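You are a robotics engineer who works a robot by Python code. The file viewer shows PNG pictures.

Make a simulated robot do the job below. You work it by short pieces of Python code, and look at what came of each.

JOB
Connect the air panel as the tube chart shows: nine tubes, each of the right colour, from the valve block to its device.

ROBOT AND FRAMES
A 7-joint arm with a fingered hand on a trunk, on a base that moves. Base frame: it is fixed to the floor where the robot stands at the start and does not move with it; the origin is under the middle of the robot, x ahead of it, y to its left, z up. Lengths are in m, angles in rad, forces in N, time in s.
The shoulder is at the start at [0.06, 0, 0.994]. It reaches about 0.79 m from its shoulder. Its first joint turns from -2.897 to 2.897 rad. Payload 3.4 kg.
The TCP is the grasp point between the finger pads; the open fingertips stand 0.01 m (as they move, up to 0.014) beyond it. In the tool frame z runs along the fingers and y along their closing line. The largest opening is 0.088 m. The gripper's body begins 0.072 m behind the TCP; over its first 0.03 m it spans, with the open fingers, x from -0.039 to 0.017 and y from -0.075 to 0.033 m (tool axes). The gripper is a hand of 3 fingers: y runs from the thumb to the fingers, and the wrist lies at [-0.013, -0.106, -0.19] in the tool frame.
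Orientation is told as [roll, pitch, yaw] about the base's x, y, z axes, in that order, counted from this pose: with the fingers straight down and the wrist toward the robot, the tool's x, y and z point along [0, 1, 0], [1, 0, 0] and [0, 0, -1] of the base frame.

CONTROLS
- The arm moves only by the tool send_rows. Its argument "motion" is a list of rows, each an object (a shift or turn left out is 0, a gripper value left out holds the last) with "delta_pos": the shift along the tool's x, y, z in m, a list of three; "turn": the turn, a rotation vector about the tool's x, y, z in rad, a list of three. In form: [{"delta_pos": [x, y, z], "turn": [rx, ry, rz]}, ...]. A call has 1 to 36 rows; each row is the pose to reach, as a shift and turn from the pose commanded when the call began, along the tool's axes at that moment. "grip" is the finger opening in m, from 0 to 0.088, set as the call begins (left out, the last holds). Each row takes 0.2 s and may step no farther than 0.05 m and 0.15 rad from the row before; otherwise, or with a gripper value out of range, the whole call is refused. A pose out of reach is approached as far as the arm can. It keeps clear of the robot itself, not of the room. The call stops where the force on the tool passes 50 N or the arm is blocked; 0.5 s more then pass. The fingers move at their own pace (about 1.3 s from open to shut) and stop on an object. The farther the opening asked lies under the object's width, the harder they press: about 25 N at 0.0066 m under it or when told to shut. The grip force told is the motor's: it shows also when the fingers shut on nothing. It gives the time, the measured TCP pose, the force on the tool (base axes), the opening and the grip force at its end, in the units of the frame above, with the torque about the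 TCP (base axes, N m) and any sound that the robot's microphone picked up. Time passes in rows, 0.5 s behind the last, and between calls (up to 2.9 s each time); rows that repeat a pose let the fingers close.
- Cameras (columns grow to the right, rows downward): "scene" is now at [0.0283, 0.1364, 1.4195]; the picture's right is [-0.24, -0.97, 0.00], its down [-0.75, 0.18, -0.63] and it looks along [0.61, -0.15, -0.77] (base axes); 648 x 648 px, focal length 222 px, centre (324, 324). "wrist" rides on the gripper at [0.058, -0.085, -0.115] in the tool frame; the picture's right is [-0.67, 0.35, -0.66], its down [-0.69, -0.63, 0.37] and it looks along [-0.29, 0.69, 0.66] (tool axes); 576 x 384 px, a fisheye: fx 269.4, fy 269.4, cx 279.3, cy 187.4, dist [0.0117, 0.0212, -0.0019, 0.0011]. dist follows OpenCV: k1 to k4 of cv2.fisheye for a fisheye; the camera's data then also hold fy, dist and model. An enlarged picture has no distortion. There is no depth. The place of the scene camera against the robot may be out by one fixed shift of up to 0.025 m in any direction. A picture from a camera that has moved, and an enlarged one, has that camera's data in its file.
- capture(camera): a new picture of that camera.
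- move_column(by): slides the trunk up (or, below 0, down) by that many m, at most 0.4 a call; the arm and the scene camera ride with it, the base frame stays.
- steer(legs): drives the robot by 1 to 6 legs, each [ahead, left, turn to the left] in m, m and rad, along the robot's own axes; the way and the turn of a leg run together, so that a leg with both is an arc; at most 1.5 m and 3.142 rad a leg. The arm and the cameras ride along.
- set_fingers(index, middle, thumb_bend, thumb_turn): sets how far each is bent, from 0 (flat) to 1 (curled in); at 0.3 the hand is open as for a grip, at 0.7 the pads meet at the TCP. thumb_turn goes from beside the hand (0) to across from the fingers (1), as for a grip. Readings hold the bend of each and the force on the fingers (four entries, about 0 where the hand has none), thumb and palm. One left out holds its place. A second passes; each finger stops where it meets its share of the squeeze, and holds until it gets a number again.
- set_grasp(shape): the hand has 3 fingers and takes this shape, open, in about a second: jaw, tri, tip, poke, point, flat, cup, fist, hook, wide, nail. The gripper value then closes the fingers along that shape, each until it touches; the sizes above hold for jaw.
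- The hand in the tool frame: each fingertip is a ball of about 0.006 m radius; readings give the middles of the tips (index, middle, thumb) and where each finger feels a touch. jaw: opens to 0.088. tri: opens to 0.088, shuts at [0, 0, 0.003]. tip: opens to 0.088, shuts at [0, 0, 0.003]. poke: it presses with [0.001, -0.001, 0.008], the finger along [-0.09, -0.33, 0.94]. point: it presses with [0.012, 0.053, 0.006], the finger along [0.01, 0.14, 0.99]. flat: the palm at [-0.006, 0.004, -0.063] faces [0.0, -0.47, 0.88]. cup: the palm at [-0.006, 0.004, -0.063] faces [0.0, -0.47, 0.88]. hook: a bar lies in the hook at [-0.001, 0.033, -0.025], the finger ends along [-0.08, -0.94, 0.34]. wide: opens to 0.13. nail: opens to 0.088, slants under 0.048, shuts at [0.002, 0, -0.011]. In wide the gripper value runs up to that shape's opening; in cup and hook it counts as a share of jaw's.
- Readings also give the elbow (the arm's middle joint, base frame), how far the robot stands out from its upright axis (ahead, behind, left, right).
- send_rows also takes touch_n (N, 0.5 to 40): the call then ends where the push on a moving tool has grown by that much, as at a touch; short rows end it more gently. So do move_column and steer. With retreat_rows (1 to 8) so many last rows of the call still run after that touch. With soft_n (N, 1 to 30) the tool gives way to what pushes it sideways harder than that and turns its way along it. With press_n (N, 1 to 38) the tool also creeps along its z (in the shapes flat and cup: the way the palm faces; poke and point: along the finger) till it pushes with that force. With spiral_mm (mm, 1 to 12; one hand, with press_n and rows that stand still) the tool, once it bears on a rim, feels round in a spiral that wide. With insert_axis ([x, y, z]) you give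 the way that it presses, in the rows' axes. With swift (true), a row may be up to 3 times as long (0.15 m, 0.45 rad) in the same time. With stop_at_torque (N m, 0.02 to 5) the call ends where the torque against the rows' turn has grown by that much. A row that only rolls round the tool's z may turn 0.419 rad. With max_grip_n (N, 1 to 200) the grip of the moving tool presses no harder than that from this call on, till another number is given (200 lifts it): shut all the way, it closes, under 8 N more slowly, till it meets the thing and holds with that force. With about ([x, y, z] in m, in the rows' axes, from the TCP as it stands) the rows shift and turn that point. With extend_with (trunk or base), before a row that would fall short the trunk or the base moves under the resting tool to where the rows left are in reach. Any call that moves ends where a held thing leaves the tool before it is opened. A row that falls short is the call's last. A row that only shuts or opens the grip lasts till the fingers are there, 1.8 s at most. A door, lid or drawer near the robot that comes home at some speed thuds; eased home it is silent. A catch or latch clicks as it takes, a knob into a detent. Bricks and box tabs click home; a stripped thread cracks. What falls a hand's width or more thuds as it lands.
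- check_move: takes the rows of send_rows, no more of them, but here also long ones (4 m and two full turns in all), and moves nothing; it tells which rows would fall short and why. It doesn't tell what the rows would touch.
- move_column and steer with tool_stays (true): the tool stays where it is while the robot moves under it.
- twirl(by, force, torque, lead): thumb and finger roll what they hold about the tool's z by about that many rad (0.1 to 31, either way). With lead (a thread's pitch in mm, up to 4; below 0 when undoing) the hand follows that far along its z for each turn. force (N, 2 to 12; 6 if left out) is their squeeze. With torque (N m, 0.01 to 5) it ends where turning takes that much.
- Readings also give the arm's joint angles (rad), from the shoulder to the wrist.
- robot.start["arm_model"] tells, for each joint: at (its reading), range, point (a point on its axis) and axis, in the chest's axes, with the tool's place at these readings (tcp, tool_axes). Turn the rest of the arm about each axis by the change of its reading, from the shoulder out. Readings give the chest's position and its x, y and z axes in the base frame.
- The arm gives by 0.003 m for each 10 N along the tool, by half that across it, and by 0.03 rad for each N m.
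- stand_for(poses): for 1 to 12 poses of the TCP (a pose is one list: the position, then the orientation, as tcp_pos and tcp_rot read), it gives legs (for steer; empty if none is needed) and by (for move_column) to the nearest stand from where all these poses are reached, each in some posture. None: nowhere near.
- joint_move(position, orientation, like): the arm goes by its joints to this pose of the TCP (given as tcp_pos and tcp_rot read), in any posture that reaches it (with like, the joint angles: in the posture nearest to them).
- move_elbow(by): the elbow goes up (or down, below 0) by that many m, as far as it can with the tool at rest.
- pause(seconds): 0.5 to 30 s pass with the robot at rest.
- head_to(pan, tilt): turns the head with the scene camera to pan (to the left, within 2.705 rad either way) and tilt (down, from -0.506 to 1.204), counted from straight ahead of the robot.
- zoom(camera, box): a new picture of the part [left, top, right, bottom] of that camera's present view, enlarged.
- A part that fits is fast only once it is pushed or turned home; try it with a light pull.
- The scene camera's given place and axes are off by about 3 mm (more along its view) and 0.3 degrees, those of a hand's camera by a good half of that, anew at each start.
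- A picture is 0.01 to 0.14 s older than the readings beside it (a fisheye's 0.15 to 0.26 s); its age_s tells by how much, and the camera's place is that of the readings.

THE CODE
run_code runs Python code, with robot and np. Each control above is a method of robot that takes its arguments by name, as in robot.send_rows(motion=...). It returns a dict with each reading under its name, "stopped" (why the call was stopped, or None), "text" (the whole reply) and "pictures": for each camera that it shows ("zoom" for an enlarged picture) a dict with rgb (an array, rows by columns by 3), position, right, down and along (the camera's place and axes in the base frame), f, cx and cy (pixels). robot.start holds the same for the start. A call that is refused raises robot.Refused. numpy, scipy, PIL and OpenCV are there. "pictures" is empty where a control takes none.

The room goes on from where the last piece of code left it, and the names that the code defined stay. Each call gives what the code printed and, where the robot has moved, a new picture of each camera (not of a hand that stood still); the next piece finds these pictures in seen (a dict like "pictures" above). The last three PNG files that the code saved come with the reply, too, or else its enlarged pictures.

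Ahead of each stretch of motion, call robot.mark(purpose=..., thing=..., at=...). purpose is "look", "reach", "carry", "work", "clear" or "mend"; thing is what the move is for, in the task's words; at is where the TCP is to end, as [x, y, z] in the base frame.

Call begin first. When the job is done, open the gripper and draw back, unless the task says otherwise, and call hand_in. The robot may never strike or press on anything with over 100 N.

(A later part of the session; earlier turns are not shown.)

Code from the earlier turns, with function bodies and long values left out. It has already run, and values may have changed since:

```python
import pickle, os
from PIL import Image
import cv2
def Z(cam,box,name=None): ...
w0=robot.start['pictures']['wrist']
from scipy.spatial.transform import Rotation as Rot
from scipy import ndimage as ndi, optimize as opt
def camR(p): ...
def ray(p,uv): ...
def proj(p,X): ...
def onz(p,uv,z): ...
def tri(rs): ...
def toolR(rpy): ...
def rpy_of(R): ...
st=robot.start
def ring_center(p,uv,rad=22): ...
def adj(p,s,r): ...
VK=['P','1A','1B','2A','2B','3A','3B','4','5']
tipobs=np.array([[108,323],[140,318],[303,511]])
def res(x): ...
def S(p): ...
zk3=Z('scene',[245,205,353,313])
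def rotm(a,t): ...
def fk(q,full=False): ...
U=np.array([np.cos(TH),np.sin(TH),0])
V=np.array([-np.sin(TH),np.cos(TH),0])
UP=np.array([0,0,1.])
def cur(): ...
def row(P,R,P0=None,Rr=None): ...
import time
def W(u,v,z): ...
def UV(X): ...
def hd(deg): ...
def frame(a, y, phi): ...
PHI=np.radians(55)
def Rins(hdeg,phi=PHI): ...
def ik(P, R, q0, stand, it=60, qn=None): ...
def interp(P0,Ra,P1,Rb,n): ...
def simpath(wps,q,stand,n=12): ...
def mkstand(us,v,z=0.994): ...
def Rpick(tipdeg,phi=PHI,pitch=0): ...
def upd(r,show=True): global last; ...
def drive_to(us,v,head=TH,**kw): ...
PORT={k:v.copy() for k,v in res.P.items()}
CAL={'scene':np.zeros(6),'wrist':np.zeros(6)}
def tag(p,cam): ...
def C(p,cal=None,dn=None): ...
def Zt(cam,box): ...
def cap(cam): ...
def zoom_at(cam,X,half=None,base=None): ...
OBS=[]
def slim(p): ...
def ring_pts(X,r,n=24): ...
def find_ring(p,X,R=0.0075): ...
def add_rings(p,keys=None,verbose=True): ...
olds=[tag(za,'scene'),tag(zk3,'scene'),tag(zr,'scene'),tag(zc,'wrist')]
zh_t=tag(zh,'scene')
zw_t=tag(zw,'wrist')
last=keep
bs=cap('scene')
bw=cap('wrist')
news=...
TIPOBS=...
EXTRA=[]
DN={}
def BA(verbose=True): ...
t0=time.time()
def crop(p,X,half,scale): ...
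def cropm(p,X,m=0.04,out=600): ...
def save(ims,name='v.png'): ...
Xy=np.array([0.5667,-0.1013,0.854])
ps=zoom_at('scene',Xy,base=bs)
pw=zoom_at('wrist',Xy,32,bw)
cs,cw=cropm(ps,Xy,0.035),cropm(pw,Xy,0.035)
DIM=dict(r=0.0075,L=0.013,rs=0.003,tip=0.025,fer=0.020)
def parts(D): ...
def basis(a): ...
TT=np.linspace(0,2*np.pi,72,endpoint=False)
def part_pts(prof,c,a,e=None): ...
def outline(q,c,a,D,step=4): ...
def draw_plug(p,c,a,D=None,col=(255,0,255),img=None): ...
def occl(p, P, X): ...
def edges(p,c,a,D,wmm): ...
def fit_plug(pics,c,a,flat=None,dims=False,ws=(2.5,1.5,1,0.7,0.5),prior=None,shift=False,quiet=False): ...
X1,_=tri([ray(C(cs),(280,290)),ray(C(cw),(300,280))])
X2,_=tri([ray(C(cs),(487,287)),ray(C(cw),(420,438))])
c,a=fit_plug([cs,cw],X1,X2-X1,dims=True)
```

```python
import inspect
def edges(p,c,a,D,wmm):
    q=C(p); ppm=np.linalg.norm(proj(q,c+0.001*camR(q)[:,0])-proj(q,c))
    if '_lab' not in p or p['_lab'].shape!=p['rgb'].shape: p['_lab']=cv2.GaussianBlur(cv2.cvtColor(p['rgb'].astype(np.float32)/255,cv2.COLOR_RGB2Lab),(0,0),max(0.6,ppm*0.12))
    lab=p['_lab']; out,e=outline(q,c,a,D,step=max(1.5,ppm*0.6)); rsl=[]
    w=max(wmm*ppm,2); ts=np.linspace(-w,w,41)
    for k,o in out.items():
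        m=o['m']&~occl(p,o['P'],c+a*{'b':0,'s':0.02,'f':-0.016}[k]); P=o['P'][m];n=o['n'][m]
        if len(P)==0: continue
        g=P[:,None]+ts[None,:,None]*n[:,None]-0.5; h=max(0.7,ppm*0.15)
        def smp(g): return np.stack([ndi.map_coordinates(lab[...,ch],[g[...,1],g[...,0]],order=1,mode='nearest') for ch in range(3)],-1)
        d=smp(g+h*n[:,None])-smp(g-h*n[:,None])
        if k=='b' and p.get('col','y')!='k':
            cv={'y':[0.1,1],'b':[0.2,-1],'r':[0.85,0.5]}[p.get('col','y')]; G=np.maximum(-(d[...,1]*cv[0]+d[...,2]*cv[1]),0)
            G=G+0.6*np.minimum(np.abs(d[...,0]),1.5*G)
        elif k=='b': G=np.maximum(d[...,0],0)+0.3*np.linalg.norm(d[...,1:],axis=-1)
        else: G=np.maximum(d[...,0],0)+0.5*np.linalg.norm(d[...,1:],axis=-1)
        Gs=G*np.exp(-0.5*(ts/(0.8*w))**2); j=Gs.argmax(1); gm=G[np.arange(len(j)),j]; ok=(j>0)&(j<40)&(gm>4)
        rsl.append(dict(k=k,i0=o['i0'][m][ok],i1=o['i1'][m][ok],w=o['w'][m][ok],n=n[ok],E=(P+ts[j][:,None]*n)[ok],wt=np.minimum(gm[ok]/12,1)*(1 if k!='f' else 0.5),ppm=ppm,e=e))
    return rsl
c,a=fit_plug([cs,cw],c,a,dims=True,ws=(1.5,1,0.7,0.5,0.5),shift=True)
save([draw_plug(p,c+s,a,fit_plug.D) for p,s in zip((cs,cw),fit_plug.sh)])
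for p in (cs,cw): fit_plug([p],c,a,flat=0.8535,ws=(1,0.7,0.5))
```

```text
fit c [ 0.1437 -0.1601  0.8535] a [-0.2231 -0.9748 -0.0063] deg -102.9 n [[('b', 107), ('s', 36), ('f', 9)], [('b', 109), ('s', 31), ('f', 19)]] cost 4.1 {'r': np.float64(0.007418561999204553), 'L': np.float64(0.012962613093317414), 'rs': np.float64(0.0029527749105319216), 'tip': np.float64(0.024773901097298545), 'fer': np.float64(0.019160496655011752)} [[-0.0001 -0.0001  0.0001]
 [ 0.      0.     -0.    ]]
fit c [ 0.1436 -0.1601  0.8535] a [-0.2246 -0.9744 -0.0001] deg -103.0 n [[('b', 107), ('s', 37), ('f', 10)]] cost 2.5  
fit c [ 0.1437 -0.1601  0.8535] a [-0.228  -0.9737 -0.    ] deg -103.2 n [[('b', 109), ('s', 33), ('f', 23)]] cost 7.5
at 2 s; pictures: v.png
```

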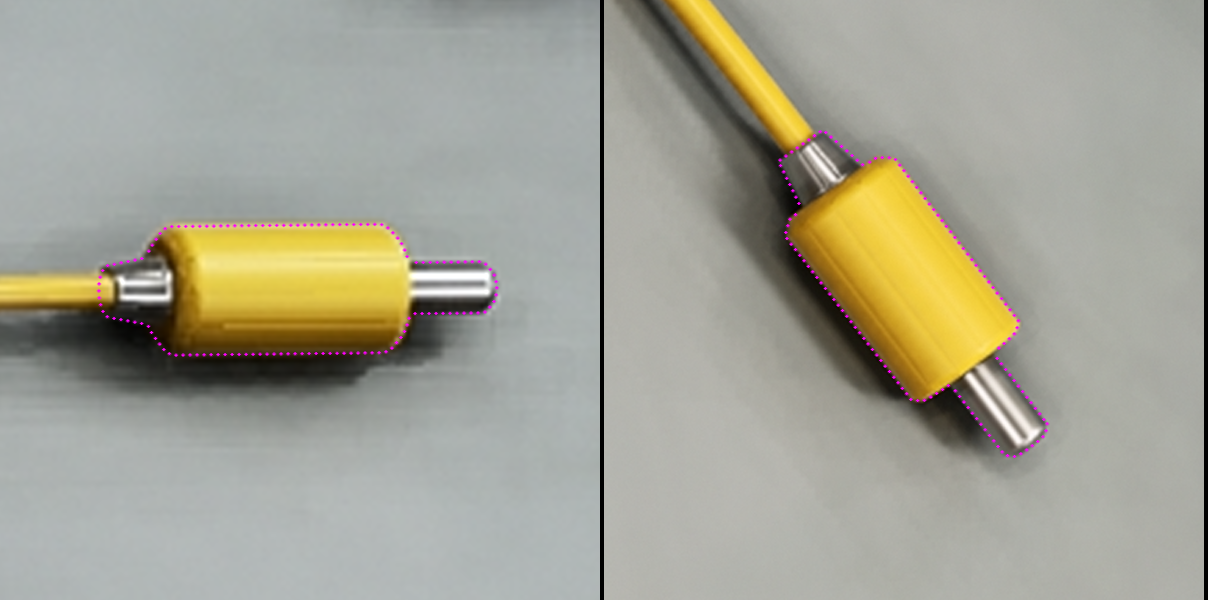

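```python
from scipy.interpolate import CubicSpline, PchipInterpolator
from scipy.spatial.transform import RotationSpline, Slerp
ZT=0.846
def path(wps,v=0.16,w=0.62,start=None,ease=True):
    P0,Ra=start or cur(); Ps=[P0]+[np.array(p[0],float) for p in wps]; Rs=[Ra]+[p[1] for p in wps]
    d=[max(np.linalg.norm(Ps[i+1]-Ps[i])/v,Rot.from_matrix(Rs[i+1]@Rs[i].T).magnitude()/w,0.02) for i in range(len(wps))]
    t=np.r_[0,np.cumsum(d)]
    fp=PchipInterpolator(t,np.array(Ps)); fr=Slerp(t,Rot.from_matrix(np.array(Rs)))
    tt=np.linspace(0,t[-1],600); PP=fp(tt); RR=fr(tt)
    ds=np.maximum(np.linalg.norm(np.diff(PP,axis=0),axis=1)/v,(RR[1:]*RR[:-1].inv()).magnitude()/w)+1e-9
    s=np.r_[0,np.cumsum(ds)]; Tt=s[-1]; ra=min(0.5,Tt) if ease else 0
    n=max(1,int(np.ceil((Tt+ra)/0.2))); k=np.linspace(0,Tt+ra,n+1)[1:]
    if ra>0: ss=np.where(k<ra,k**2/(2*ra),np.where(k>Tt,Tt-(Tt+ra-k)**2/(2*ra),k-ra/2))
    else: ss=k
    tq=np.clip(np.interp(ss,s,tt),0,t[-1]); tq[-1]=t[-1]
    return [(fp(x),fr(x).as_matrix()) for x in tq]
def rows_of(pl,base=None):
    P0,Ra=base or cur(); return [row(P,R,P0,Ra) for P,R in pl]
def chk(wps,**kw):
    pl=path(wps,**kw); n=len(pl)
    if n>36: pl=[pl[int(i)] for i in np.linspace(0,n-1,36)]
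    r=robot.check_move(motion=rows_of(pl)); print(n,'rows:',r['text'].split('\n')[0]); return 'every row' in r['text']
def move(wps,grip=None,v=0.16,w=0.62,hold=0,check=True,**kw):
    pl=path(wps,v,w); pl+=[pl[-1]]*hold
    if check and not chk(wps,v=v,w=w): print('NOT MOVED'); return None
    base=cur(); 
    for i in range(0,len(pl),36):
        a=dict(kw)
        if grip is not None and i==0: a['grip']=grip
        r=upd(robot.send_rows(motion=rows_of(pl[i:i+36],base),**a)); base=pl[min(i+35,len(pl)-1)]
        if r['stopped']: break
    P,R=cur(); print('   err mm',np.round((P-pl[-1][0])*1000,1),'rad %.4f'%Rot.from_matrix(R@pl[-1][1].T).magnitude())
    return r
def AT(phi): return np.array([-np.sin(phi),0,np.cos(phi)])
def NT(phi): return np.array([np.cos(phi),0,np.sin(phi)])
def grasp_pose(c,a,phi=PHI,pitch=np.radians(4),ztip=0.005,clear=0.0065,s_mid=0.004):
    deg=np.degrees(np.arctan2(a@V,a@U)); R=Rpick(deg,phi,pitch); ah=hd(deg)
    idx=np.array([0.005,0.0135,ztip]); mid=np.array([-0.009,0.012,ztip])
    s=mid@AT(phi)-s_mid
    P=c-R@(s*AT(phi)+(idx@NT(phi)-0.001)*NT(phi))
    P[2]=ZT+clear-(R@idx)[2]
    return P,R
c_y,a_y=fit_plug([cs,cw],c,a,flat=0.8535,ws=(0.7,0.5))
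Pg,Rg=grasp_pose(c_y,a_y); print(UV(Pg))
robot.mark(purpose='reach',thing='yellow tube',at=list(Pg))
r=move([(Pg+UP*0.03,Rg)],grip=0.03)
print(r['fingertips'],r['bend'])
```

```text
fit c [ 0.1437 -0.1601  0.8535] a [-0.2266 -0.974  -0.0001] deg -103.1 n [[('b', 108), ('s', 37), ('f', 10)], [('b', 109), ('s', 33), ('f', 23)]] cost 10.0  
[ 0.1447 -0.1539  0.8585]
10 rows: every row is in reach
t 4.8 stop: None | uvz [ 0.1458 -0.154   0.8883] rot [-0.613 -0.069 -0.119] F [0.1, -0.9, 0.2] T [0.02, 0.01, 0.0] w 0.0288 gf 0.0
   q [ 2.35 -0.35  1.72  2.34 -0.26 -0.14 -0.14] elb [-0.1   0.16  1.24] {"joints allow a turn about the tool's z of": [1.047, -0.175]}
   err mm [ 1.2 -0.  -0.2] rad 0.0026
[[0.0051, 0.0216, 0.0032], [-0.0092, 0.0217, 0.0036], [-0.0004, -0.0228, 0.0029]] [0.57, 0.56, 0.57, 1.0]
at 5 s; pictures: scene, wrist
```

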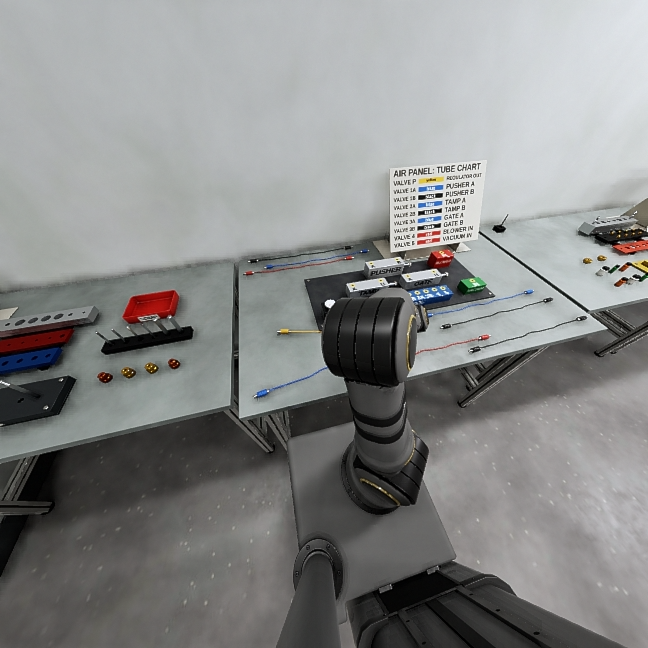

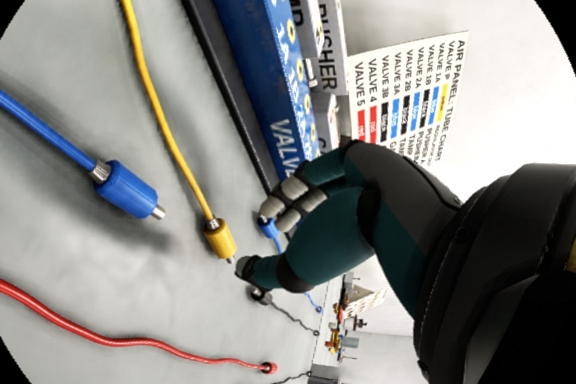

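```python
bw=cap('wrist'); pw2=zoom_at('wrist',(c_y+cur()[0])/2,64,bw); pw2['fing']=True
c2=cropm(pw2,c_y,0.035)
fit_plug([c2],c_y,a_y,ws=(2.5,1.5,1,0.6))
cc,aa=fit_plug([c2,cs,cw],c_y,a_y,ws=(2.5,1.5,1,0.6))
def draw_tips(p,img=None,r=0.006):
    img=p['rgb'].copy() if img is None else img; q=C(p); T,R=p['tcp']
    for t in p['tips']:
        c=T+R@t; d=c-q['position']; e1,e2=basis(d/np.linalg.norm(d))
        for uv in proj(q,c+r*(np.outer(np.cos(TT[::3]),e1)+np.outer(np.sin(TT[::3]),e2))): cv2.circle(img,(int((uv[0]-.5)*16),int((uv[1]-.5)*16)),16,(0,255,0),-1,cv2.LINE_AA,4)
    return img
save([draw_plug(c2,cc,aa),draw_tips(pw2)])
```

```text
fit c [ 0.1452 -0.1639  0.8545] a [-0.2166 -0.9762 -0.0086] deg -102.5 n [[('b', 95), ('s', 14), ('f', 8)]] cost 1.9  
fit c [ 0.1438 -0.1602  0.8532] a [-0.2229 -0.9748 -0.0063] deg -102.9 n [[('b', 28), ('s', 7), ('f', 10)], [('b', 108), ('s', 37), ('f', 10)], [('b', 109), ('s', 33), ('f', 22)]] cost 18.8
at 5 s; pictures: v.png
```

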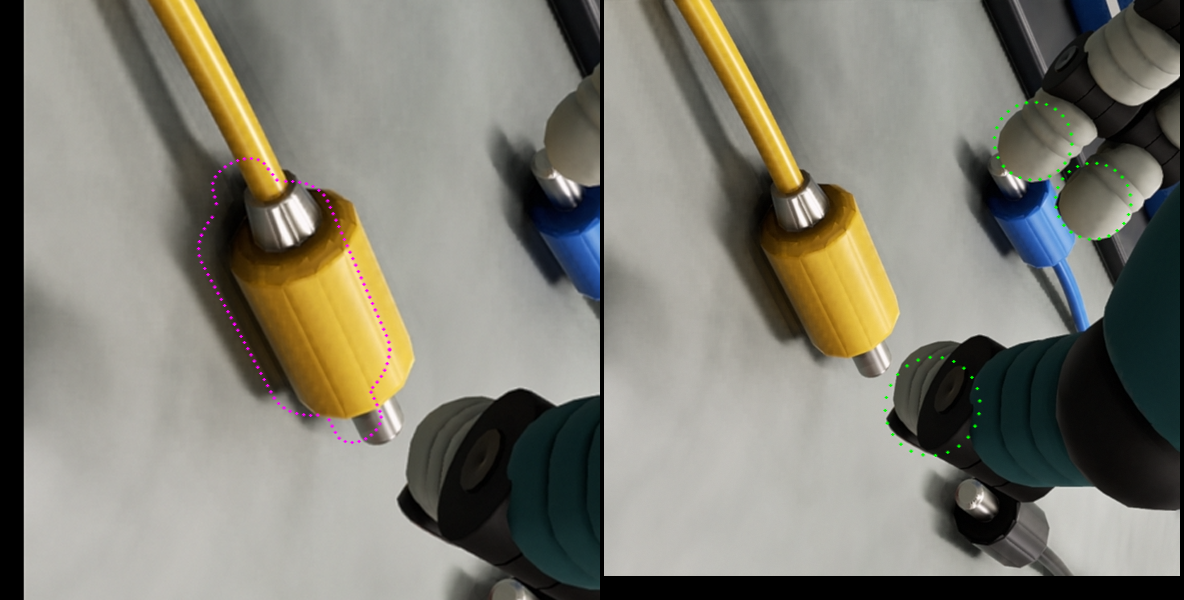

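```python
PKEYS=list(PORT)
def add_rings(p,keys=None,verbose=True):
    for k in (keys or PKEYS):
        o=find_ring(p,PORT[k])
        if o is None: continue
        if verbose: print(p['cam'],k,o[1],np.round(o[2:4],2),np.round(o[4],1))
        if o[1]: OBS.append((slim(p),k,o[0]))
def add_plug(p,name,c,a,col,half=0.035):
    q=cropm(p,c,half); q['col']=col
    c1,a1=fit_plug([q],c,a,ws=(3,2,1.2,0.7,0.5),prior=(0.005,0.3))
    PORT.setdefault('L'+name,c1.copy())
    # observation at the original picture's scale, but no finer than 0.15 mm per sigma
    uv=proj(C(p),c1); ppm=np.linalg.norm(proj(C(p),c1+0.001*camR(p)[:,0])-uv); k=min(1,2.0/ppm)
    s=slim(p); s.pop('_lab',None); s['f']=p['f']*k;s['cx']=p['cx']*k;s['cy']=p['cy']*k
    OBS.append((s,'L'+name,uv*k)); return draw_plug(q,c1,a1)
ims=[add_plug(p,'yR',c_y,a_y,'y') for p in (ps,pw,pw2,olds[0],olds[3])]
cb=np.array([0.539,-0.0243,0.8545]); ab=hd(-85)
pb=zoom_at('wrist',cb,64,bw)
ims2=[add_plug(p,'b1R',cb,ab,'b') for p in (ps,pb,olds[0],olds[3])]
pv=zoom_at('wrist',PORT['1B'],64,bw); add_rings(pv)
save([cv2.resize(i,(300,300)) for i in ims]); save([cv2.resize(i,(300,300)) for i in ims2]+[cv2.resize(pv['rgb'],(300,300))],'v2.png')
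save([crop(pw2,cur()[0]+cur()[1]@[0,0.022,0.003],110,3)],'v3.png'); print({k:v for k,v in crop(pw2,cur()[0]+cur()[1]@[0,0.022,0.003],110,3).items() if k in('f','cx','cy')})
```

```text
fit c [ 0.1435 -0.1601  0.8537] a [-0.1999 -0.9791 -0.0367] deg -101.5 n [[('b', 108), ('s', 35), ('f', 11)]] cost 1.5  
fit c [ 0.1462 -0.161   0.8488] a [-0.2219 -0.975  -0.0092] deg -102.8 n [[('b', 109), ('s', 32), ('f', 22)]] cost 3.3  
fit c [ 0.1451 -0.1638  0.8546] a [-0.2164 -0.9763 -0.0079] deg -102.5 n [[('b', 94), ('s', 14), ('f', 8)]] cost 1.5  
fit c [ 0.1437 -0.1599  0.8519] a [-0.1766 -0.9828 -0.0535] deg -100.2 n [[('b', 109), ('s', 41), ('f', 13)]] cost 3.0  
fit c [ 0.1451 -0.1615  0.852 ] a [-0.2809 -0.9582  0.0543] deg -106.3 n [[('b', 118), ('s', 31), ('f', 17)]] cost 1.5  
fit c [ 0.1247 -0.0824  0.8502] a [ 0.1922 -0.9805 -0.0397] deg -78.9 n [[('b', 103), ('s', 30), ('f', 10)]] cost 3.6  
fit c [ 0.1242 -0.0834  0.854 ] a [ 0.1669 -0.9859  0.0111] deg -80.4 n [[('b', 116), ('s', 21), ('f', 7)]] cost 2.1  
fit c [ 0.1241 -0.0812  0.8504] a [ 0.3488 -0.9067 -0.2372] deg -69.0 n [[('b', 99), ('s', 19), ('f', 7)]] cost 3.5  
fit c [ 0.126  -0.0806  0.8502] a [ 0.1915 -0.9814 -0.0113] deg -79.0 n [[('b', 113), ('s', 38), ('f', 15)]] cost 2.2  
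wrist 1A True [1.02 0.92] [23.1  6.3]
wrist 1B True [1.03 0.89] [20.5  6. ]
wrist 2A True [1.01 0.86] [18.8  6. ]
wrist tB True [1.04 0.92] [18.3  4.3]
wrist pB False [0.74 0.75] [12.8  5.6]
wrist gA True [1.01 0.97] [14.   5.6]
{'f': 3271.5, 'cx': 389.69999999999993, 'cy': 20.10000000000001}
at 5 s; pictures: v.png, v2.png, v3.png
```

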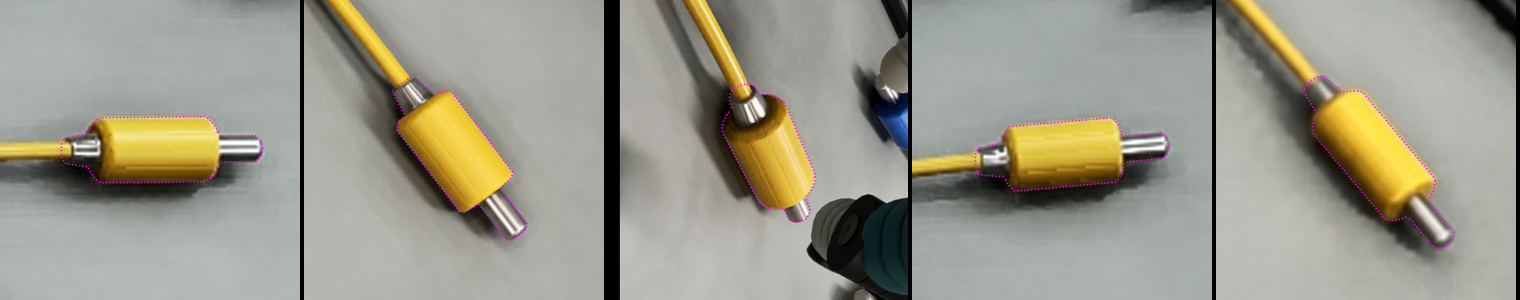

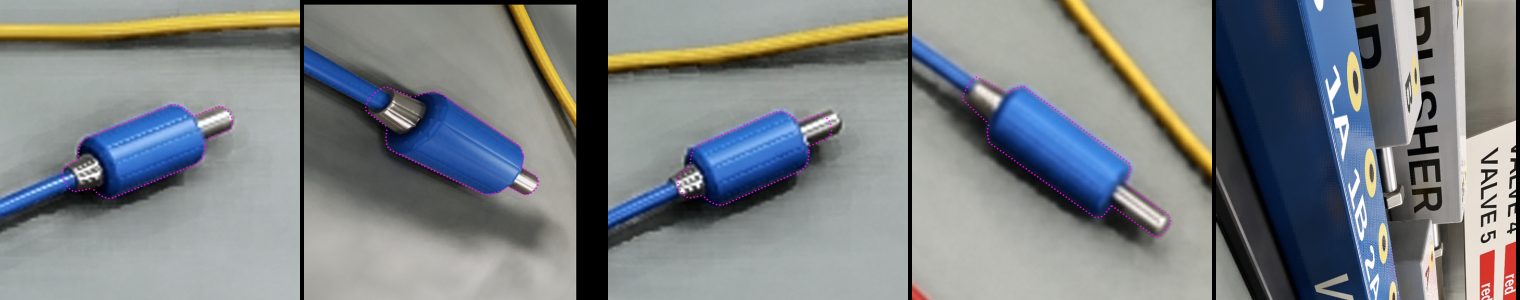

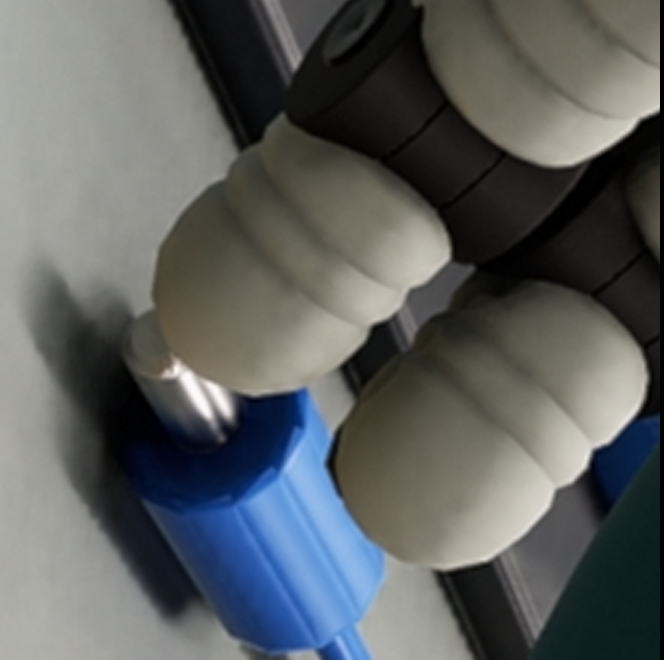

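```python
qq=slim(crop(pw2,cur()[0]+cur()[1]@[0,0.022,0.003],110,3)); qq.pop('_lab',None)
TIPOBS+=[(qq,0,np.array([267,281.]),8.0),(qq,1,np.array([445,459.]),8.0)]
EXTRA[:]=[lambda cal,P: np.array([P[k][2]-P['LyR'][2] for k in P if k[0]=='L'])/0.0001]
BA()
print(UV(PORT['LyR']),UV(cur()[0]))
```

```text
cost 31.96912369942119 nobs 99 {'scene': array([-0.0024, -0.0121,  0.0128,  0.0052, -0.0023,  0.0034]), 'wrist': array([ 0.    , -0.0008, -0.0009, -0.0014, -0.0009, -0.0007])} sd [0.0014 0.0015 0.0015 0.002  0.0017 0.0018 0.0003 0.0004 0.001  0.0016 0.0015 0.0015]
P [ 0.2779 -0.0524  0.8855] [0.0012 0.001  0.0013] 5
1A [ 0.2778 -0.0867  0.8855] [0.0012 0.0009 0.0013] 8
1B [ 0.2778 -0.121   0.8855] [0.0012 0.0009 0.0013] 8
2A [ 0.2777 -0.1553  0.8856] [0.0012 0.0009 0.0013] 7
2B [ 0.2777 -0.1896  0.8855] [0.0012 0.0009 0.0013] 6
3A [ 0.2777 -0.2239  0.8855] [0.0012 0.0009 0.0013] 5
3B [ 0.2777 -0.2581  0.8855] [0.0012 0.0009 0.0013] 4
4 [ 0.2777 -0.2923  0.8855] [0.0013 0.001  0.0013] 3
5 [ 0.2777 -0.3265  0.8855] [0.0013 0.001  0.0013] 3
tB [ 0.3667 -0.1191  0.8913] [0.0014 0.001  0.0014] 8
pA [ 0.4574 -0.114   0.9061] [0.0017 0.0011 0.0015] 5
pB [ 0.4573 -0.225   0.9061] [0.0017 0.0011 0.0015] 6
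gA [ 0.3661 -0.2297  0.8915] [0.0014 0.001  0.0014] 7
gB [ 0.3661 -0.3405  0.8915] [0.0016 0.0011 0.0014] 3
bl [ 0.4574 -0.4265  0.9059] [0.0022 0.0013 0.0016] 3
tA [ 0.3668 -0.0082  0.8912] [0.0014 0.0011 0.0014] 4
reg [0.288  0.0472 0.8965] [0.0012 0.0011 0.0014] 3
vac [ 0.2848 -0.4559  0.8882] [0.0021 0.0014 0.0017] 2
LyR [ 0.1449 -0.1611  0.8515] [0.0009 0.0008 0.0013] 5
Lb1R [ 0.1241 -0.0814  0.8511] [0.0009 0.0009 0.0013] 4
scene [ 0.0003 -0.0003  0.     -0.0002 -0.0003 -0.0004]
scene [-0.0003  0.0003  0.      0.0005 -0.0002  0.0002]
wrist [-0.0005 -0.0005  0.0001 -0.0005  0.0001  0.0001]
wrist [ 0.     -0.0008  0.0005  0.0001  0.0001 -0.0014]
wrist [ 0.0002  0.001  -0.0034  0.0005  0.0013  0.0008]
[ 0.1449 -0.1611  0.8515] [ 0.1458 -0.154   0.8883]
at 5 s; pictures: none, as the robot has not moved
```

```python
for p,k,uv in OBS:
    e=proj(C(p,CAL,DN[p['pid']]),PORT[k])-uv
    if k[0]=='L' or np.abs(e).max()>0.5 or p['pid']==pw2['pid']: print(p['cam'],p['pid'][1],k,np.round(e,2))
for p,i,uv,s in TIPOBS: print(p['cam'],i,proj(C(p),p['tcp'][0]+p['tcp'][1]@p['tips'][i])-uv)
T,R=cur(); print(R.T@(pw2['position']-T), (toolR(st['tcp_rot']).T@(w0['position']-np.array(st['tcp_pos']))))
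print(R.T@camR(pw2)); print(toolR(st['tcp_rot']).T@camR(w0))
ch=np.array(last['chest position']);cA=np.array(last['chest axes']).T; p_,R_=fk(last['joint angles']); print(ch,cA@p_+ch-T,Rot.from_matrix(cA@R_@R.T).as_rotvec())
print(last['text'])
```

```text
scene (np.float64(0.1638), np.float64(0.2736), np.float64(1.4195)) LyR [ 0.02 -0.09]
wrist (np.float64(0.3659), np.float64(-0.0574), np.float64(1.2067)) LyR [ 0.12 -0.05]
wrist (np.float64(0.4954), np.float64(0.0306), np.float64(0.9447)) LyR [0.08 0.32]
scene (np.float64(0.0283), np.float64(0.1364), np.float64(1.4195)) LyR [ 0.03 -0.22]
wrist (np.float64(0.1942), np.float64(-0.2142), np.float64(1.207)) LyR [-0.32 -0.34]
scene (np.float64(0.1638), np.float64(0.2736), np.float64(1.4195)) Lb1R [0.07 0.  ]
wrist (np.float64(0.4954), np.float64(0.0306), np.float64(0.9447)) Lb1R [-0.16 -0.02]
scene (np.float64(0.0283), np.float64(0.1364), np.float64(1.4195)) Lb1R [-0.63  0.23]
wrist (np.float64(0.1942), np.float64(-0.2142), np.float64(1.207)) Lb1R [0.3  0.38]
wrist (np.float64(0.4954), np.float64(0.0306), np.float64(0.9447)) 1A [0.22 0.  ]
wrist (np.float64(0.4954), np.float64(0.0306), np.float64(0.9447)) 1B [0.08 0.02]
wrist (np.float64(0.4954), np.float64(0.0306), np.float64(0.9447)) 2A [-0.24 -0.15]
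wrist (np.float64(0.4954), np.float64(0.0306), np.float64(0.9447)) tB [-0.19  0.27]
wrist (np.float64(0.4954), np.float64(0.0306), np.float64(0.9447)) gA [-0.08 -0.62]
scene 0 [ 4.7628 -0.4194]
scene 1 [ 1.2499 -0.7289]
scene 2 [1.355  0.1082]
wrist 0 [ 2.8848 -1.3582]
wrist 1 [ 1.6016 -1.7363]
wrist 2 [1.3047 0.4134]
wrist 0 [ 1.5101 -1.2034]
wrist 1 [3.086  1.2318]
[ 0.0572 -0.0848 -0.1165] [ 0.0569 -0.0841 -0.1151]
[[-0.6696 -0.6866 -0.2833]
 [ 0.3495 -0.6278  0.6955]
 [-0.6554  0.3668  0.6603]]
[[-0.6695 -0.686  -0.2849]
 [ 0.3483 -0.6287  0.6953]
 [-0.6561  0.3663  0.6598]]
[0.1502 0.1348 0.9933] [ 0.0011 -0.0005 -0.0005] [0.0001 0.0023 0.0004]
time: 4.8
tcp_pos: [0.5702, -0.093, 0.8883]
tcp_rot: [-0.613, -0.069, -0.119]
contact_force: [0.1, -0.9, 0.2]
wrist_torque: [0.02, 0.01, 0.0]
gripper_width: 0.0288
grasp_force: 0.0
shape: jaw
bend: [0.57, 0.56, 0.57, 1.0]
finger forces: [0.0, 0.0, 0.1, 0.0, 0.0, 0.0]
fingertips: [[0.0051, 0.0216, 0.0032], [-0.0092, 0.0217, 0.0036], [-0.0004, -0.0228, 0.0029]]
joint angles: [2.349, -0.349, 1.723, 2.344, -0.264, -0.143, -0.14]
elbow: [0.2954, 0.1922, 1.2391]
joints allow a turn about the tool's z of: [1.047, -0.175]
trunk travel left (down, up): [-0.467, 0.123]
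robot x, y, heading: [0.1488, 0.1361, 0.108]
stands out: [0.444, 0.265, 0.257, 0.295]
chest position: [0.1502, 0.1348, 0.9933]
chest axes: [[0.9942, 0.1078, 0.0004], [-0.1078, 0.9942, -0.0004], [-0.0004, 0.0003, 1.0]]
head pan, tilt: [-0.241, 0.887]
at 5 s; pictures: none, as the robot has not moved
```

```python
c2=cropm(pw2,c_y,0.035)
c_y,a_y=fit_plug([c2],[*W(0.1448,-0.163,0.8548)],a_y,flat=0.8548,ws=(2,1,0.6))
ZT=0.8475
Pg,Rg=grasp_pose(c_y,a_y,ztip=0.0032); print(UV(Pg))
def lin(P,R,steps,**kw):
    # rows: list of positions, one orientation reached with the first rows
    P0,Ra=cur(); sl=Slerp([0,1],Rot.from_matrix([Ra,R])); n=len(steps)
    pl=[(np.array(P)+np.array(s),sl(min(1,(i+1)/max(1,min(3,n)))).as_matrix()) for i,s in enumerate(steps)]
    return upd(robot.send_rows(motion=rows_of(pl),**kw))
r=lin(Pg,Rg,[UP*h for h in (0.024,0.018,0.012,0.008,0.005,0.003,0.002,0.001,0.0003,-0.0004,-0.001,-0.0015)],touch_n=2.0)
print(r['text'])
```

```text
fit c [ 0.1448 -0.1622  0.8548] a [-0.2178 -0.976  -0.0002] deg -102.6 n [[('b', 91), ('s', 17), ('f', 9)]] cost 3.5  
[ 0.1457 -0.1571  0.8585]
t 7.0 stop: stopped in row 8: the force on the tool changed by as much as was asked; the commanded pose now lies on the row's line, as far along as the tool got | uvz [ 0.1455 -0.1568  0.86  ] rot [-0.613 -0.069 -0.117] F [-0.6, -1.2, 1.2] T [0.03, -0.02, 0.04] w 0.0296 gf 0.1
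   q [ 2.53 -0.43  1.9   2.35 -0.26 -0.24 -0.1 ] elb [-0.07  0.16  1.23] {'touch': [[0.008, 0.0221, 0.0096], None, [0.0013, -0.0254, 0.0108]], "joints allow a turn about the tool's z of": [1.047, -0.175], 'stopped in row 8': "the force on the tool changed by as much as was asked; the commanded pose now lies on the row's line, as far along as the tool got"}
time: 7.0
tcp_pos: [0.5702, -0.0958, 0.86]
tcp_rot: [-0.613, -0.069, -0.117]
contact_force: [-0.6, -1.2, 1.2]
wrist_torque: [0.03, -0.02, 0.04]
gripper_width: 0.0296
grasp_force: 0.1
shape: jaw
bend: [0.57, 0.56, 0.57, 1.0]
finger forces: [0.3, 0.1, 0.0, 0.1, 0.8, 0.0]
fingertips: [[0.0051, 0.0216, 0.0032], [-0.0092, 0.0217, 0.0036], [-0.0008, -0.0219, 0.0032]]
touch: [[0.008, 0.0221, 0.0096], -, [0.0013, -0.0254, 0.0108]]
joint angles: [2.529, -0.428, 1.902, 2.353, -0.255, -0.241, -0.098]
elbow: [0.323, 0.197, 1.2278]
joints allow a turn about the tool's z of: [1.047, -0.175]
trunk travel left (down, up): [-0.467, 0.123]
robot x, y, heading: [0.1488, 0.1361, 0.108]
stands out: [0.444, 0.265, 0.257, 0.298]
chest position: [0.1501, 0.1348, 0.9933]
chest axes: [[0.9942, 0.1078, 0.0005], [-0.1078, 0.9942, -0.0004], [-0.0005, 0.0004, 1.0]]
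head pan, tilt: [-0.241, 0.887]
stopped in row 8: the force on the tool changed by as much as was asked; the commanded pose now lies on the row's line, as far along as the tool got
at 7 s; pictures: scene, wrist
```

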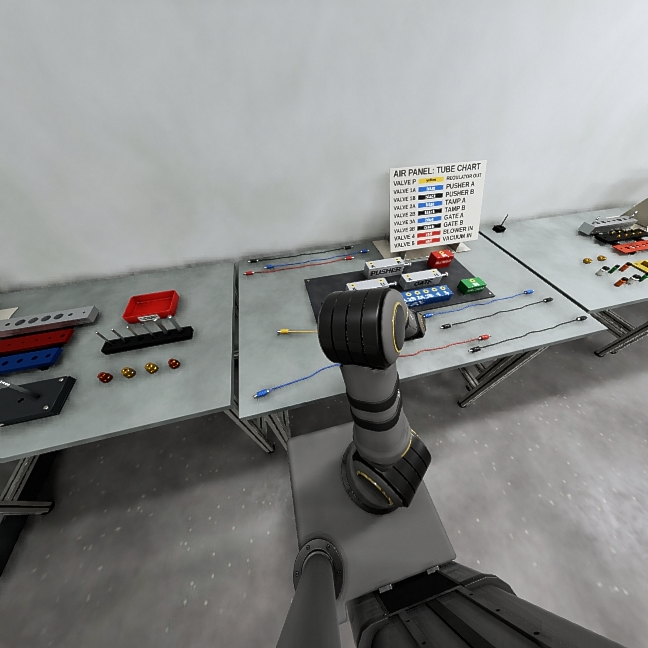

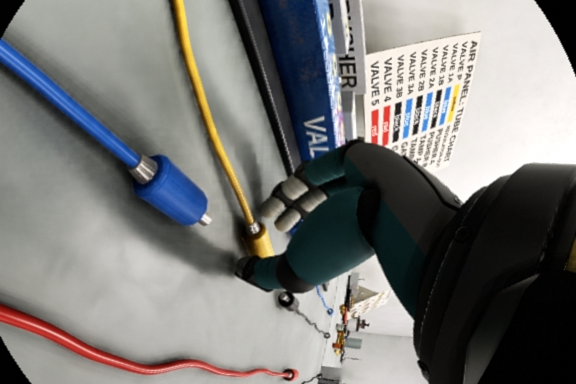

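```python
STILL={'delta_pos':[0,0,0],'turn':[0,0,0]}
def rel(dw,R=None):
    P,Ra=cur(); return {'delta_pos':[float(x) for x in Ra.T@np.array(dw)],'turn':[0,0,0]}
r=upd(robot.send_rows(motion=[rel(UP*0.0004)]*4,grip=0.0)); print(r['finger forces'],r['fingertips'],r['bend'])
bw=cap('wrist'); pw3=zoom_at('wrist',cur()[0],48,bw); pw3['fing']=True
save([draw_tips(pw3,draw_plug(pw3,c_y,a_y),0.0065)])
```

```text
t 8.7 stop: None | uvz [ 0.1454 -0.1567  0.864 ] rot [-0.612 -0.071 -0.12 ] F [-0.1, -0.4, 4.4] T [-0.05, -0.01, -0.01] w 0.0073 gf 25.4
   q [ 2.52 -0.42  1.9   2.35 -0.26 -0.24 -0.1 ] elb [-0.07  0.16  1.23] {'mean force': [1.11, -0.24, 3.46], 'touch': [[0.0054, 0.0068, 0.0022], [-0.0074, 0.0075, 0.0091], [-0.0005, -0.0078, 0.0036]], "joints allow a turn about the tool's z of": [1.047, -0.175]}
[14.8, 10.9, 0.0, 0.0, 24.1, 0.0] [[0.0067, 0.0092, 0.0029], [-0.0092, 0.0094, 0.0041], [-0.0025, -0.0101, 0.003]] [0.67, 0.67, 0.65, 1.0]
at 9 s; pictures: scene, wrist, v.png
```

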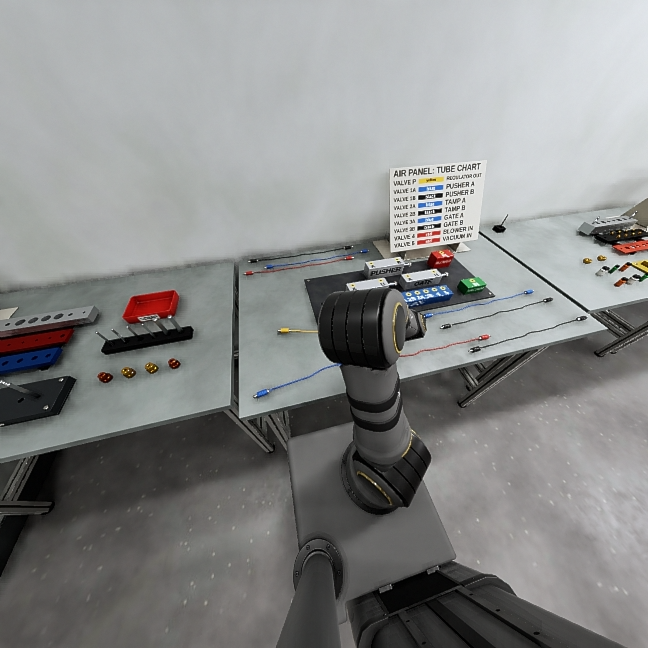

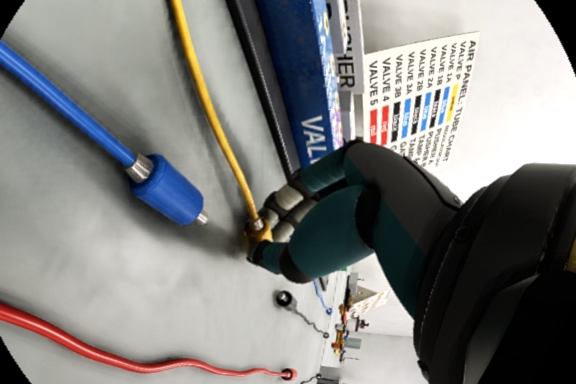

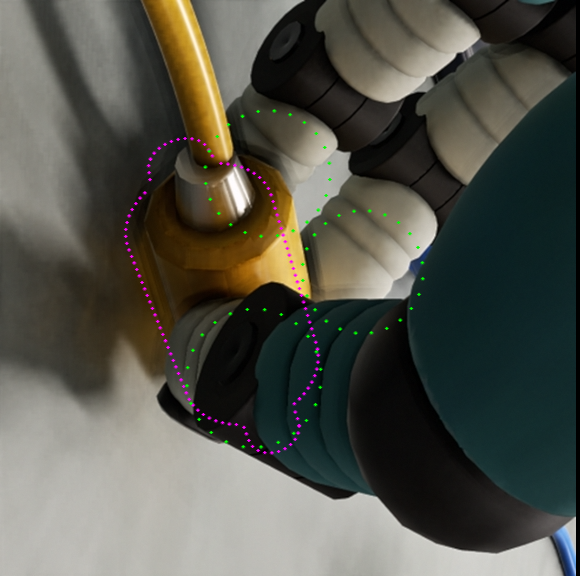

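```python
def stand(): 
    c=last['chest position']; return (c[0],c[1],last['robot x, y, heading'][2],c[2])
T,R=cur()
c_t=R.T@(W(0.1448,-0.160,0.8575)-T); a_t=AT(PHI); print(c_t)
def ins_pose(port,h,hdeg,c_t,a_t):
    # tool pose with the plug upright, its tip h over the port; hand pointing to hdeg
    R=Rins(hdeg); a=R@a_t; ax=np.cross(a,-UP); 
    if np.linalg.norm(ax)>1e-9: R=rotm(ax/np.linalg.norm(ax),np.arcsin(np.linalg.norm(ax)))@R
    return np.array(port)+UP*h-R@(c_t+DIM['tip']*a_t),R
Ph,Rh=ins_pose(PORT['reg'],0.025,90,c_t,a_t)
sl=Slerp([0,1],Rot.from_matrix([R,Rh]))
wps=[(T+UP*0.035,R),(W(0.2,-0.07,0.965),sl(0.5).as_matrix()),(Ph,Rh)]
chk(wps); simpath(wps,np.array(last['joint angles']),stand())
for q0 in ([0.5,0.6,0,1.5,0.5,1.0,-0.5],[0.8,0.6,0.4,1.5,0.5,1.0,-0.5]):
    q,e=ik(Ph,Rh,q0,stand()); print(q,e)
```

```text
[ 0.001  -0.0003  0.0072]
17 rows: every row is in reach
[ 0.1454 -0.1567  0.899 ] q [ 2.28 -0.32  1.64  2.34 -0.27 -0.11 -0.16] err 0.0000 elbow [-0.11  0.16  1.24]
[ 0.2   -0.07   0.965] q [ 1.74  0.2   1.17  1.91  0.37  0.67 -0.68] err 0.0001 elbow [-0.17  0.05  1.25]
[0.2883 0.0407 0.9499] q [ 1.35  0.87  1.08  1.63  0.46  0.8  -0.52] err 0.0000 elbow [-0.11 -0.08  1.15]
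[ 0.7937  0.5665  0.2782  1.6276  1.1215  1.0852 -0.8602] 1.233468654373693e-06
[ 1.042   0.6332  0.6077  1.6278  0.9324  0.9719 -0.7804] 1.545594743503613e-05
at 9 s; pictures: scene, wrist
```

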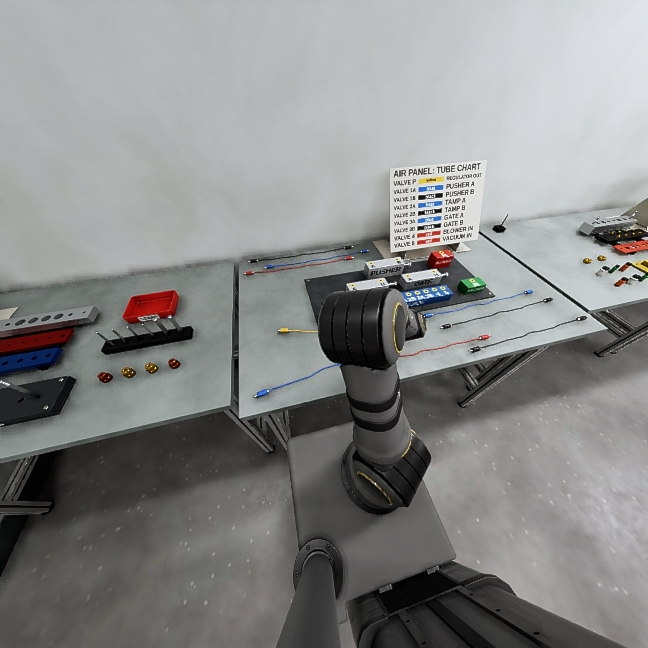

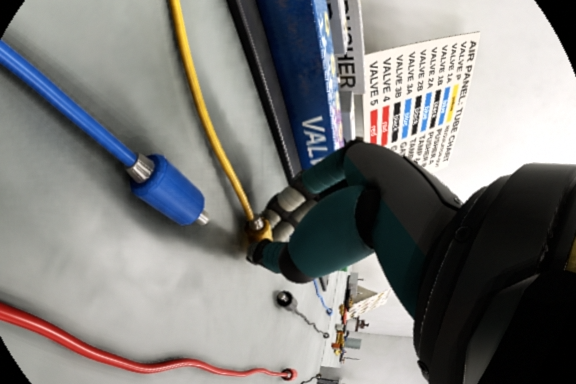

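```python
robot.mark(purpose='carry',thing='yellow tube',at=list(Ph))
r=move(wps); print(r['finger forces'],r['fingertips'],r['bend'])
bs=cap('scene'); bw=cap('wrist'); T,R=cur()
hs=zoom_at('scene',T,base=bs); hw=zoom_at('wrist',T,48,bw); hs['fing']=hw['fing']=True
hsc=cropm(hs,T-UP*0.015,0.045)
save([draw_plug(hsc,T+R@c_t,R@a_t),draw_plug(hw,T+R@c_t,R@a_t)])
```

```text
17 rows: every row is in reach
t 10.9 stop: stopped in row 7: the held thing left the tool; the commanded pose is now the measured one | uvz [ 0.1474 -0.1478  0.9213] rot [-0.388 -0.018 -0.111] F [-0.2, 0.5, 0.0] T [0.02, 0.0, 0.0] w 0.0 gf 10.1
   q [ 1.8  -0.02  1.14  2.21  0.04  0.19 -0.6 ] elb [-0.16  0.1   1.26] {"joints allow a turn about the tool's z of": [0.0, -3.142], 'stopped in row 7': 'the held thing left the tool; the commanded pose is now the measured one'}
   err mm [-119.7 -202.6  -28.6] rad 1.3649
[0.1, 0.0, 0.0, 0.0, 0.0, 0.0] [[0.0066, 0.0055, 0.0038], [-0.0099, 0.0018, 0.0037], [0.0002, -0.0048, 0.0021]] [0.68, 0.71, 0.7, 1.0]
at 11 s; pictures: scene, wrist, v.png
```

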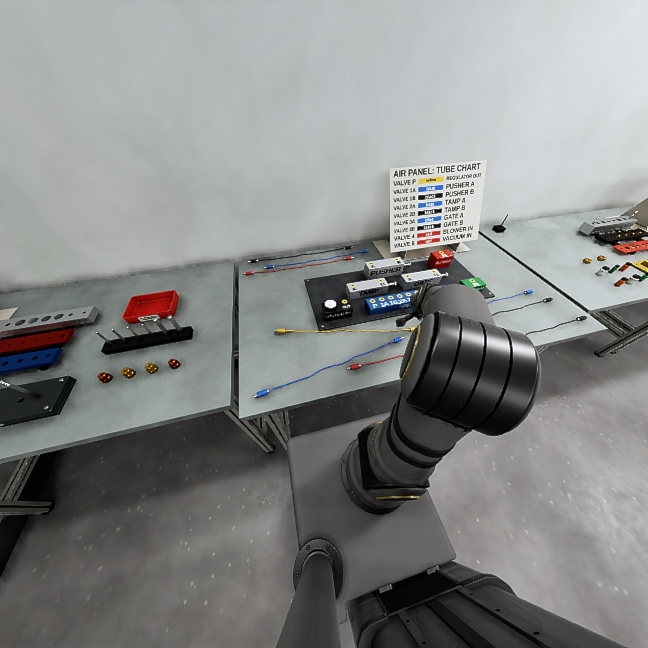

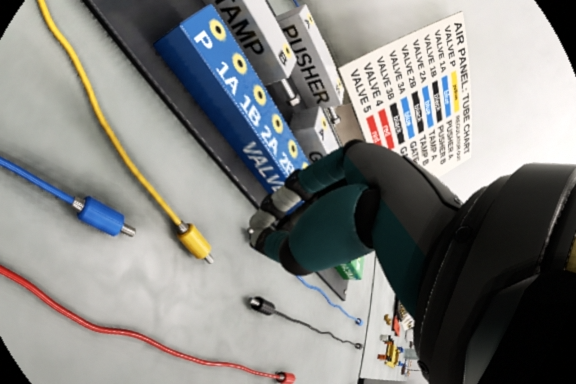

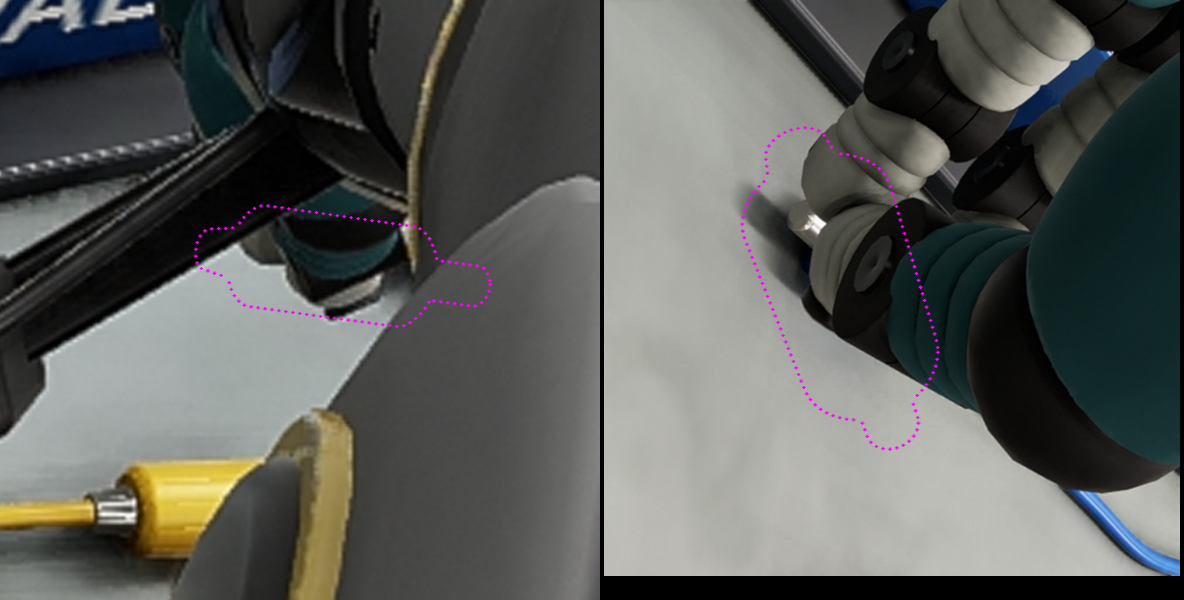

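```python
T,R=cur(); print(R.T@(seen['wrist']['position']-T))
print(robot.capture(camera='wrist').keys())
ZT=0.8487; ZC=0.8555
def see_plug(c,a,col,cam='wrist',flat=None,ws=(4,3,2,1.2,0.7,0.5),show=True,base=None,fing=True,name='v.png'):
    p=zoom_at(cam,c,56 if cam=='wrist' else 54,base); p['fing']=fing; q=cropm(p,c,0.04); q['col']=col
    c1,a1=fit_plug([q],c,a,flat=flat,ws=ws)
    if show: save([draw_plug(q,c1,a1)],name)
    return c1,a1,q
c0=onz(C(bw),(196,243),ZC); a0=onz(C(bw),(210,261),ZC)-c0
c_y,a_y,q=see_plug(c0,a0,'y',base=bw)
c_y,a_y,q=see_plug(c_y,a_y,'y',flat=ZC,base=bw)
```

```text
[ 0.0575 -0.0835 -0.115 ]
dict_keys(['stopped', 'text', 'taken', 'pictures'])
fit c [ 0.1496 -0.1575  0.8508] a [-0.1902 -0.9817  0.0096] deg -101.0 n [[('b', 107), ('s', 26), ('f', 11)]] cost 2.1  
fit c [ 0.1478 -0.1531  0.8555] a [-0.1829 -0.9831 -0.0001] deg -100.5 n [[('b', 94), ('s', 28), ('f', 12)]] cost 14.1
at 11 s; pictures: v.png
```

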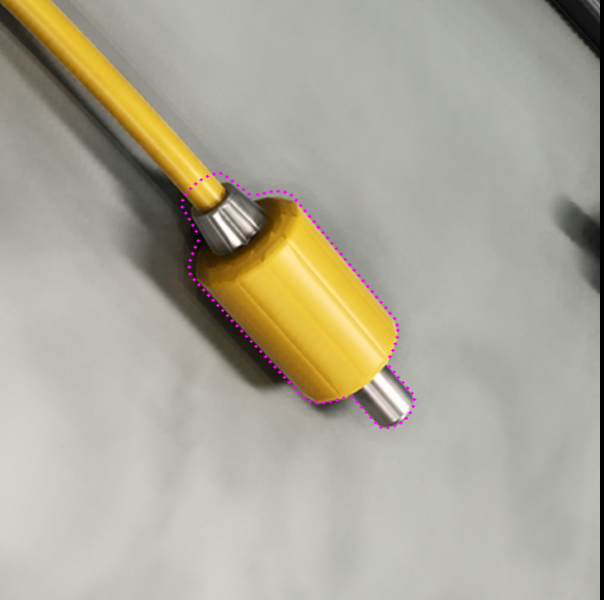

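```python
fs=sorted(os.listdir('pics')); print(fs[-40:])
im=Image.open('pics/'+[f for f in fs if 'wrist' in f][-1]); print(im.info)
```

```text
['065_zoom.json', '065_zoom.png', '066_zoom.json', '066_zoom.png', '067_zoom.json', '067_zoom.png', '069_scene.json', '069_scene.png', '069_wrist.json', '069_wrist.png', '071_wrist.json', '071_wrist.png', '072_zoom.json', '072_zoom.png', '073_scene.json', '073_scene.png', '073_wrist.json', '073_wrist.png', '075_scene.json', '075_scene.png', '075_wrist.json', '075_wrist.png', '078_scene.json', '078_scene.png', '079_wrist.json', '079_wrist.png', '080_zoom.json', '080_zoom.png', '081_zoom.json', '081_zoom.png', '082_scene.json', '082_scene.png', '082_wrist.json', '082_wrist.png', '083_wrist.json', '083_wrist.png', '084_zoom.json', '084_zoom.png', '085_zoom.json', '085_zoom.png']
{}
at 11 s; pictures: none, as the robot has not moved
```

```python
import json
def load(fn):
    j=json.load(open('pics/'+fn+'.json')); p={k:(np.array(v) if isinstance(v,list) else v) for k,v in j.items()}; p['rgb']=np.array(Image.open('pics/'+fn+'.png').convert('RGB')); p['cam']='wrist'; p['head']=0.108; return p
print(json.load(open('pics/082_wrist.json')))
ims=[]
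for f in [f[:-4] for f in fs if f.endswith('wrist.png')][-9:]:
    p=load(f); q=cropm(p,PORT['Lb1R'],0.035,300); q['col']='b'; print(f,p['position'],end=' ')
    c1,a1=fit_plug([q],PORT['Lb1R']+UP*0.001,hd(-80),ws=(5,3,2,1.2,0.8)); ims.append(draw_plug(q,c1,a1))
save(ims[-6:])
pv=zoom_at('wrist',PORT['1A'],64,bw)
for k in PKEYS:
    o=find_ring(pv,PORT[k])
    if o: print(k,o[1:],onz(C(pv),o[0],PORT[k][2])-PORT[k])
```

```text
{'position': [0.4973, 0.019, 1.0045], 'right': [0.2897, -0.4065, 0.8665], 'down': [-0.7075, -0.7007, -0.0922], 'along': [0.6446, -0.5863, -0.4906], 'f': 269.4, 'cx': 279.3, 'cy': 187.4, 'fy': 269.4, 'dist': [0.0117, 0.0212, -0.0019, 0.0011], 'model': 'fisheye', 'age_s': 0.203}
063_wrist [0.4954 0.0306 0.9447] fit c [ 0.1247 -0.084   0.8525] a [ 0.1721 -0.9851  0.0058] deg -80.1 n [[('b', 119), ('s', 22), ('f', 0)]] cost 2.4  
064_wrist [0.4954 0.0306 0.9447] fit c [ 0.1247 -0.084   0.8525] a [ 0.1709 -0.9852  0.008 ] deg -80.2 n [[('b', 120), ('s', 22), ('f', 0)]] cost 2.3  
069_wrist [0.4957 0.0269 0.9158] fit c [ 0.1236 -0.0843  0.8529] a [ 0.1706 -0.9853 -0.0029] deg -80.2 n [[('b', 106), ('s', 8), ('f', 3)]] cost 1.7  
071_wrist [0.4953 0.027  0.9178] fit c [ 0.123  -0.083   0.8538] a [ 0.1705 -0.9853 -0.003 ] deg -80.2 n [[('b', 107), ('s', 8), ('f', 0)]] cost 2.1  
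073_wrist [0.4952 0.0271 0.9175] fit c [ 0.123  -0.0833  0.8535] a [ 0.1709 -0.9853 -0.0069] deg -80.2 n [[('b', 107), ('s', 7), ('f', 1)]] cost 1.7  
075_wrist [0.4955 0.027  0.9179] fit c [ 0.1235 -0.0837  0.8542] a [ 0.1692 -0.9856 -0.0002] deg -80.3 n [[('b', 107), ('s', 4), ('f', 5)]] cost 1.9  
079_wrist [0.4973 0.019  1.0045] fit c [ 0.1247 -0.0875  0.8446] a [ 0.1598 -0.9838  0.0813] deg -80.8 n [[('b', 137), ('s', 44), ('f', 2)]] cost 4.3  
082_wrist [0.4973 0.019  1.0045] fit c [ 0.1246 -0.0875  0.8452] a [ 0.1654 -0.9845  0.0586] deg -80.5 n [[('b', 136), ('s', 43), ('f', 5)]] cost 4.6  
083_wrist [0.4973 0.019  1.0045] fit c [ 0.1247 -0.0875  0.8446] a [ 0.1605 -0.9837  0.0805] deg -80.7 n [[('b', 137), ('s', 43), ('f', 3)]] cost 3.9  
P (True, 0.995417575430705, 1.0126982795365433, array([ 3.9672, 28.6704])) [-0.0036 -0.0044  0.    ]
1A (True, 0.9996502607456282, 1.0096909926755135, array([ 4.631 , 21.3047])) [-0.0024 -0.004   0.    ]
1B (True, 1.0147791920012386, 1.0095811038843776, array([ 5.7261, 16.6295])) [-0.0011 -0.0041  0.    ]
tB (True, 1.023582926907168, 1.0500223410977965, array([ 4.6772, 15.9351])) [-0.001  -0.0044  0.    ]
at 11 s; pictures: v.png
```

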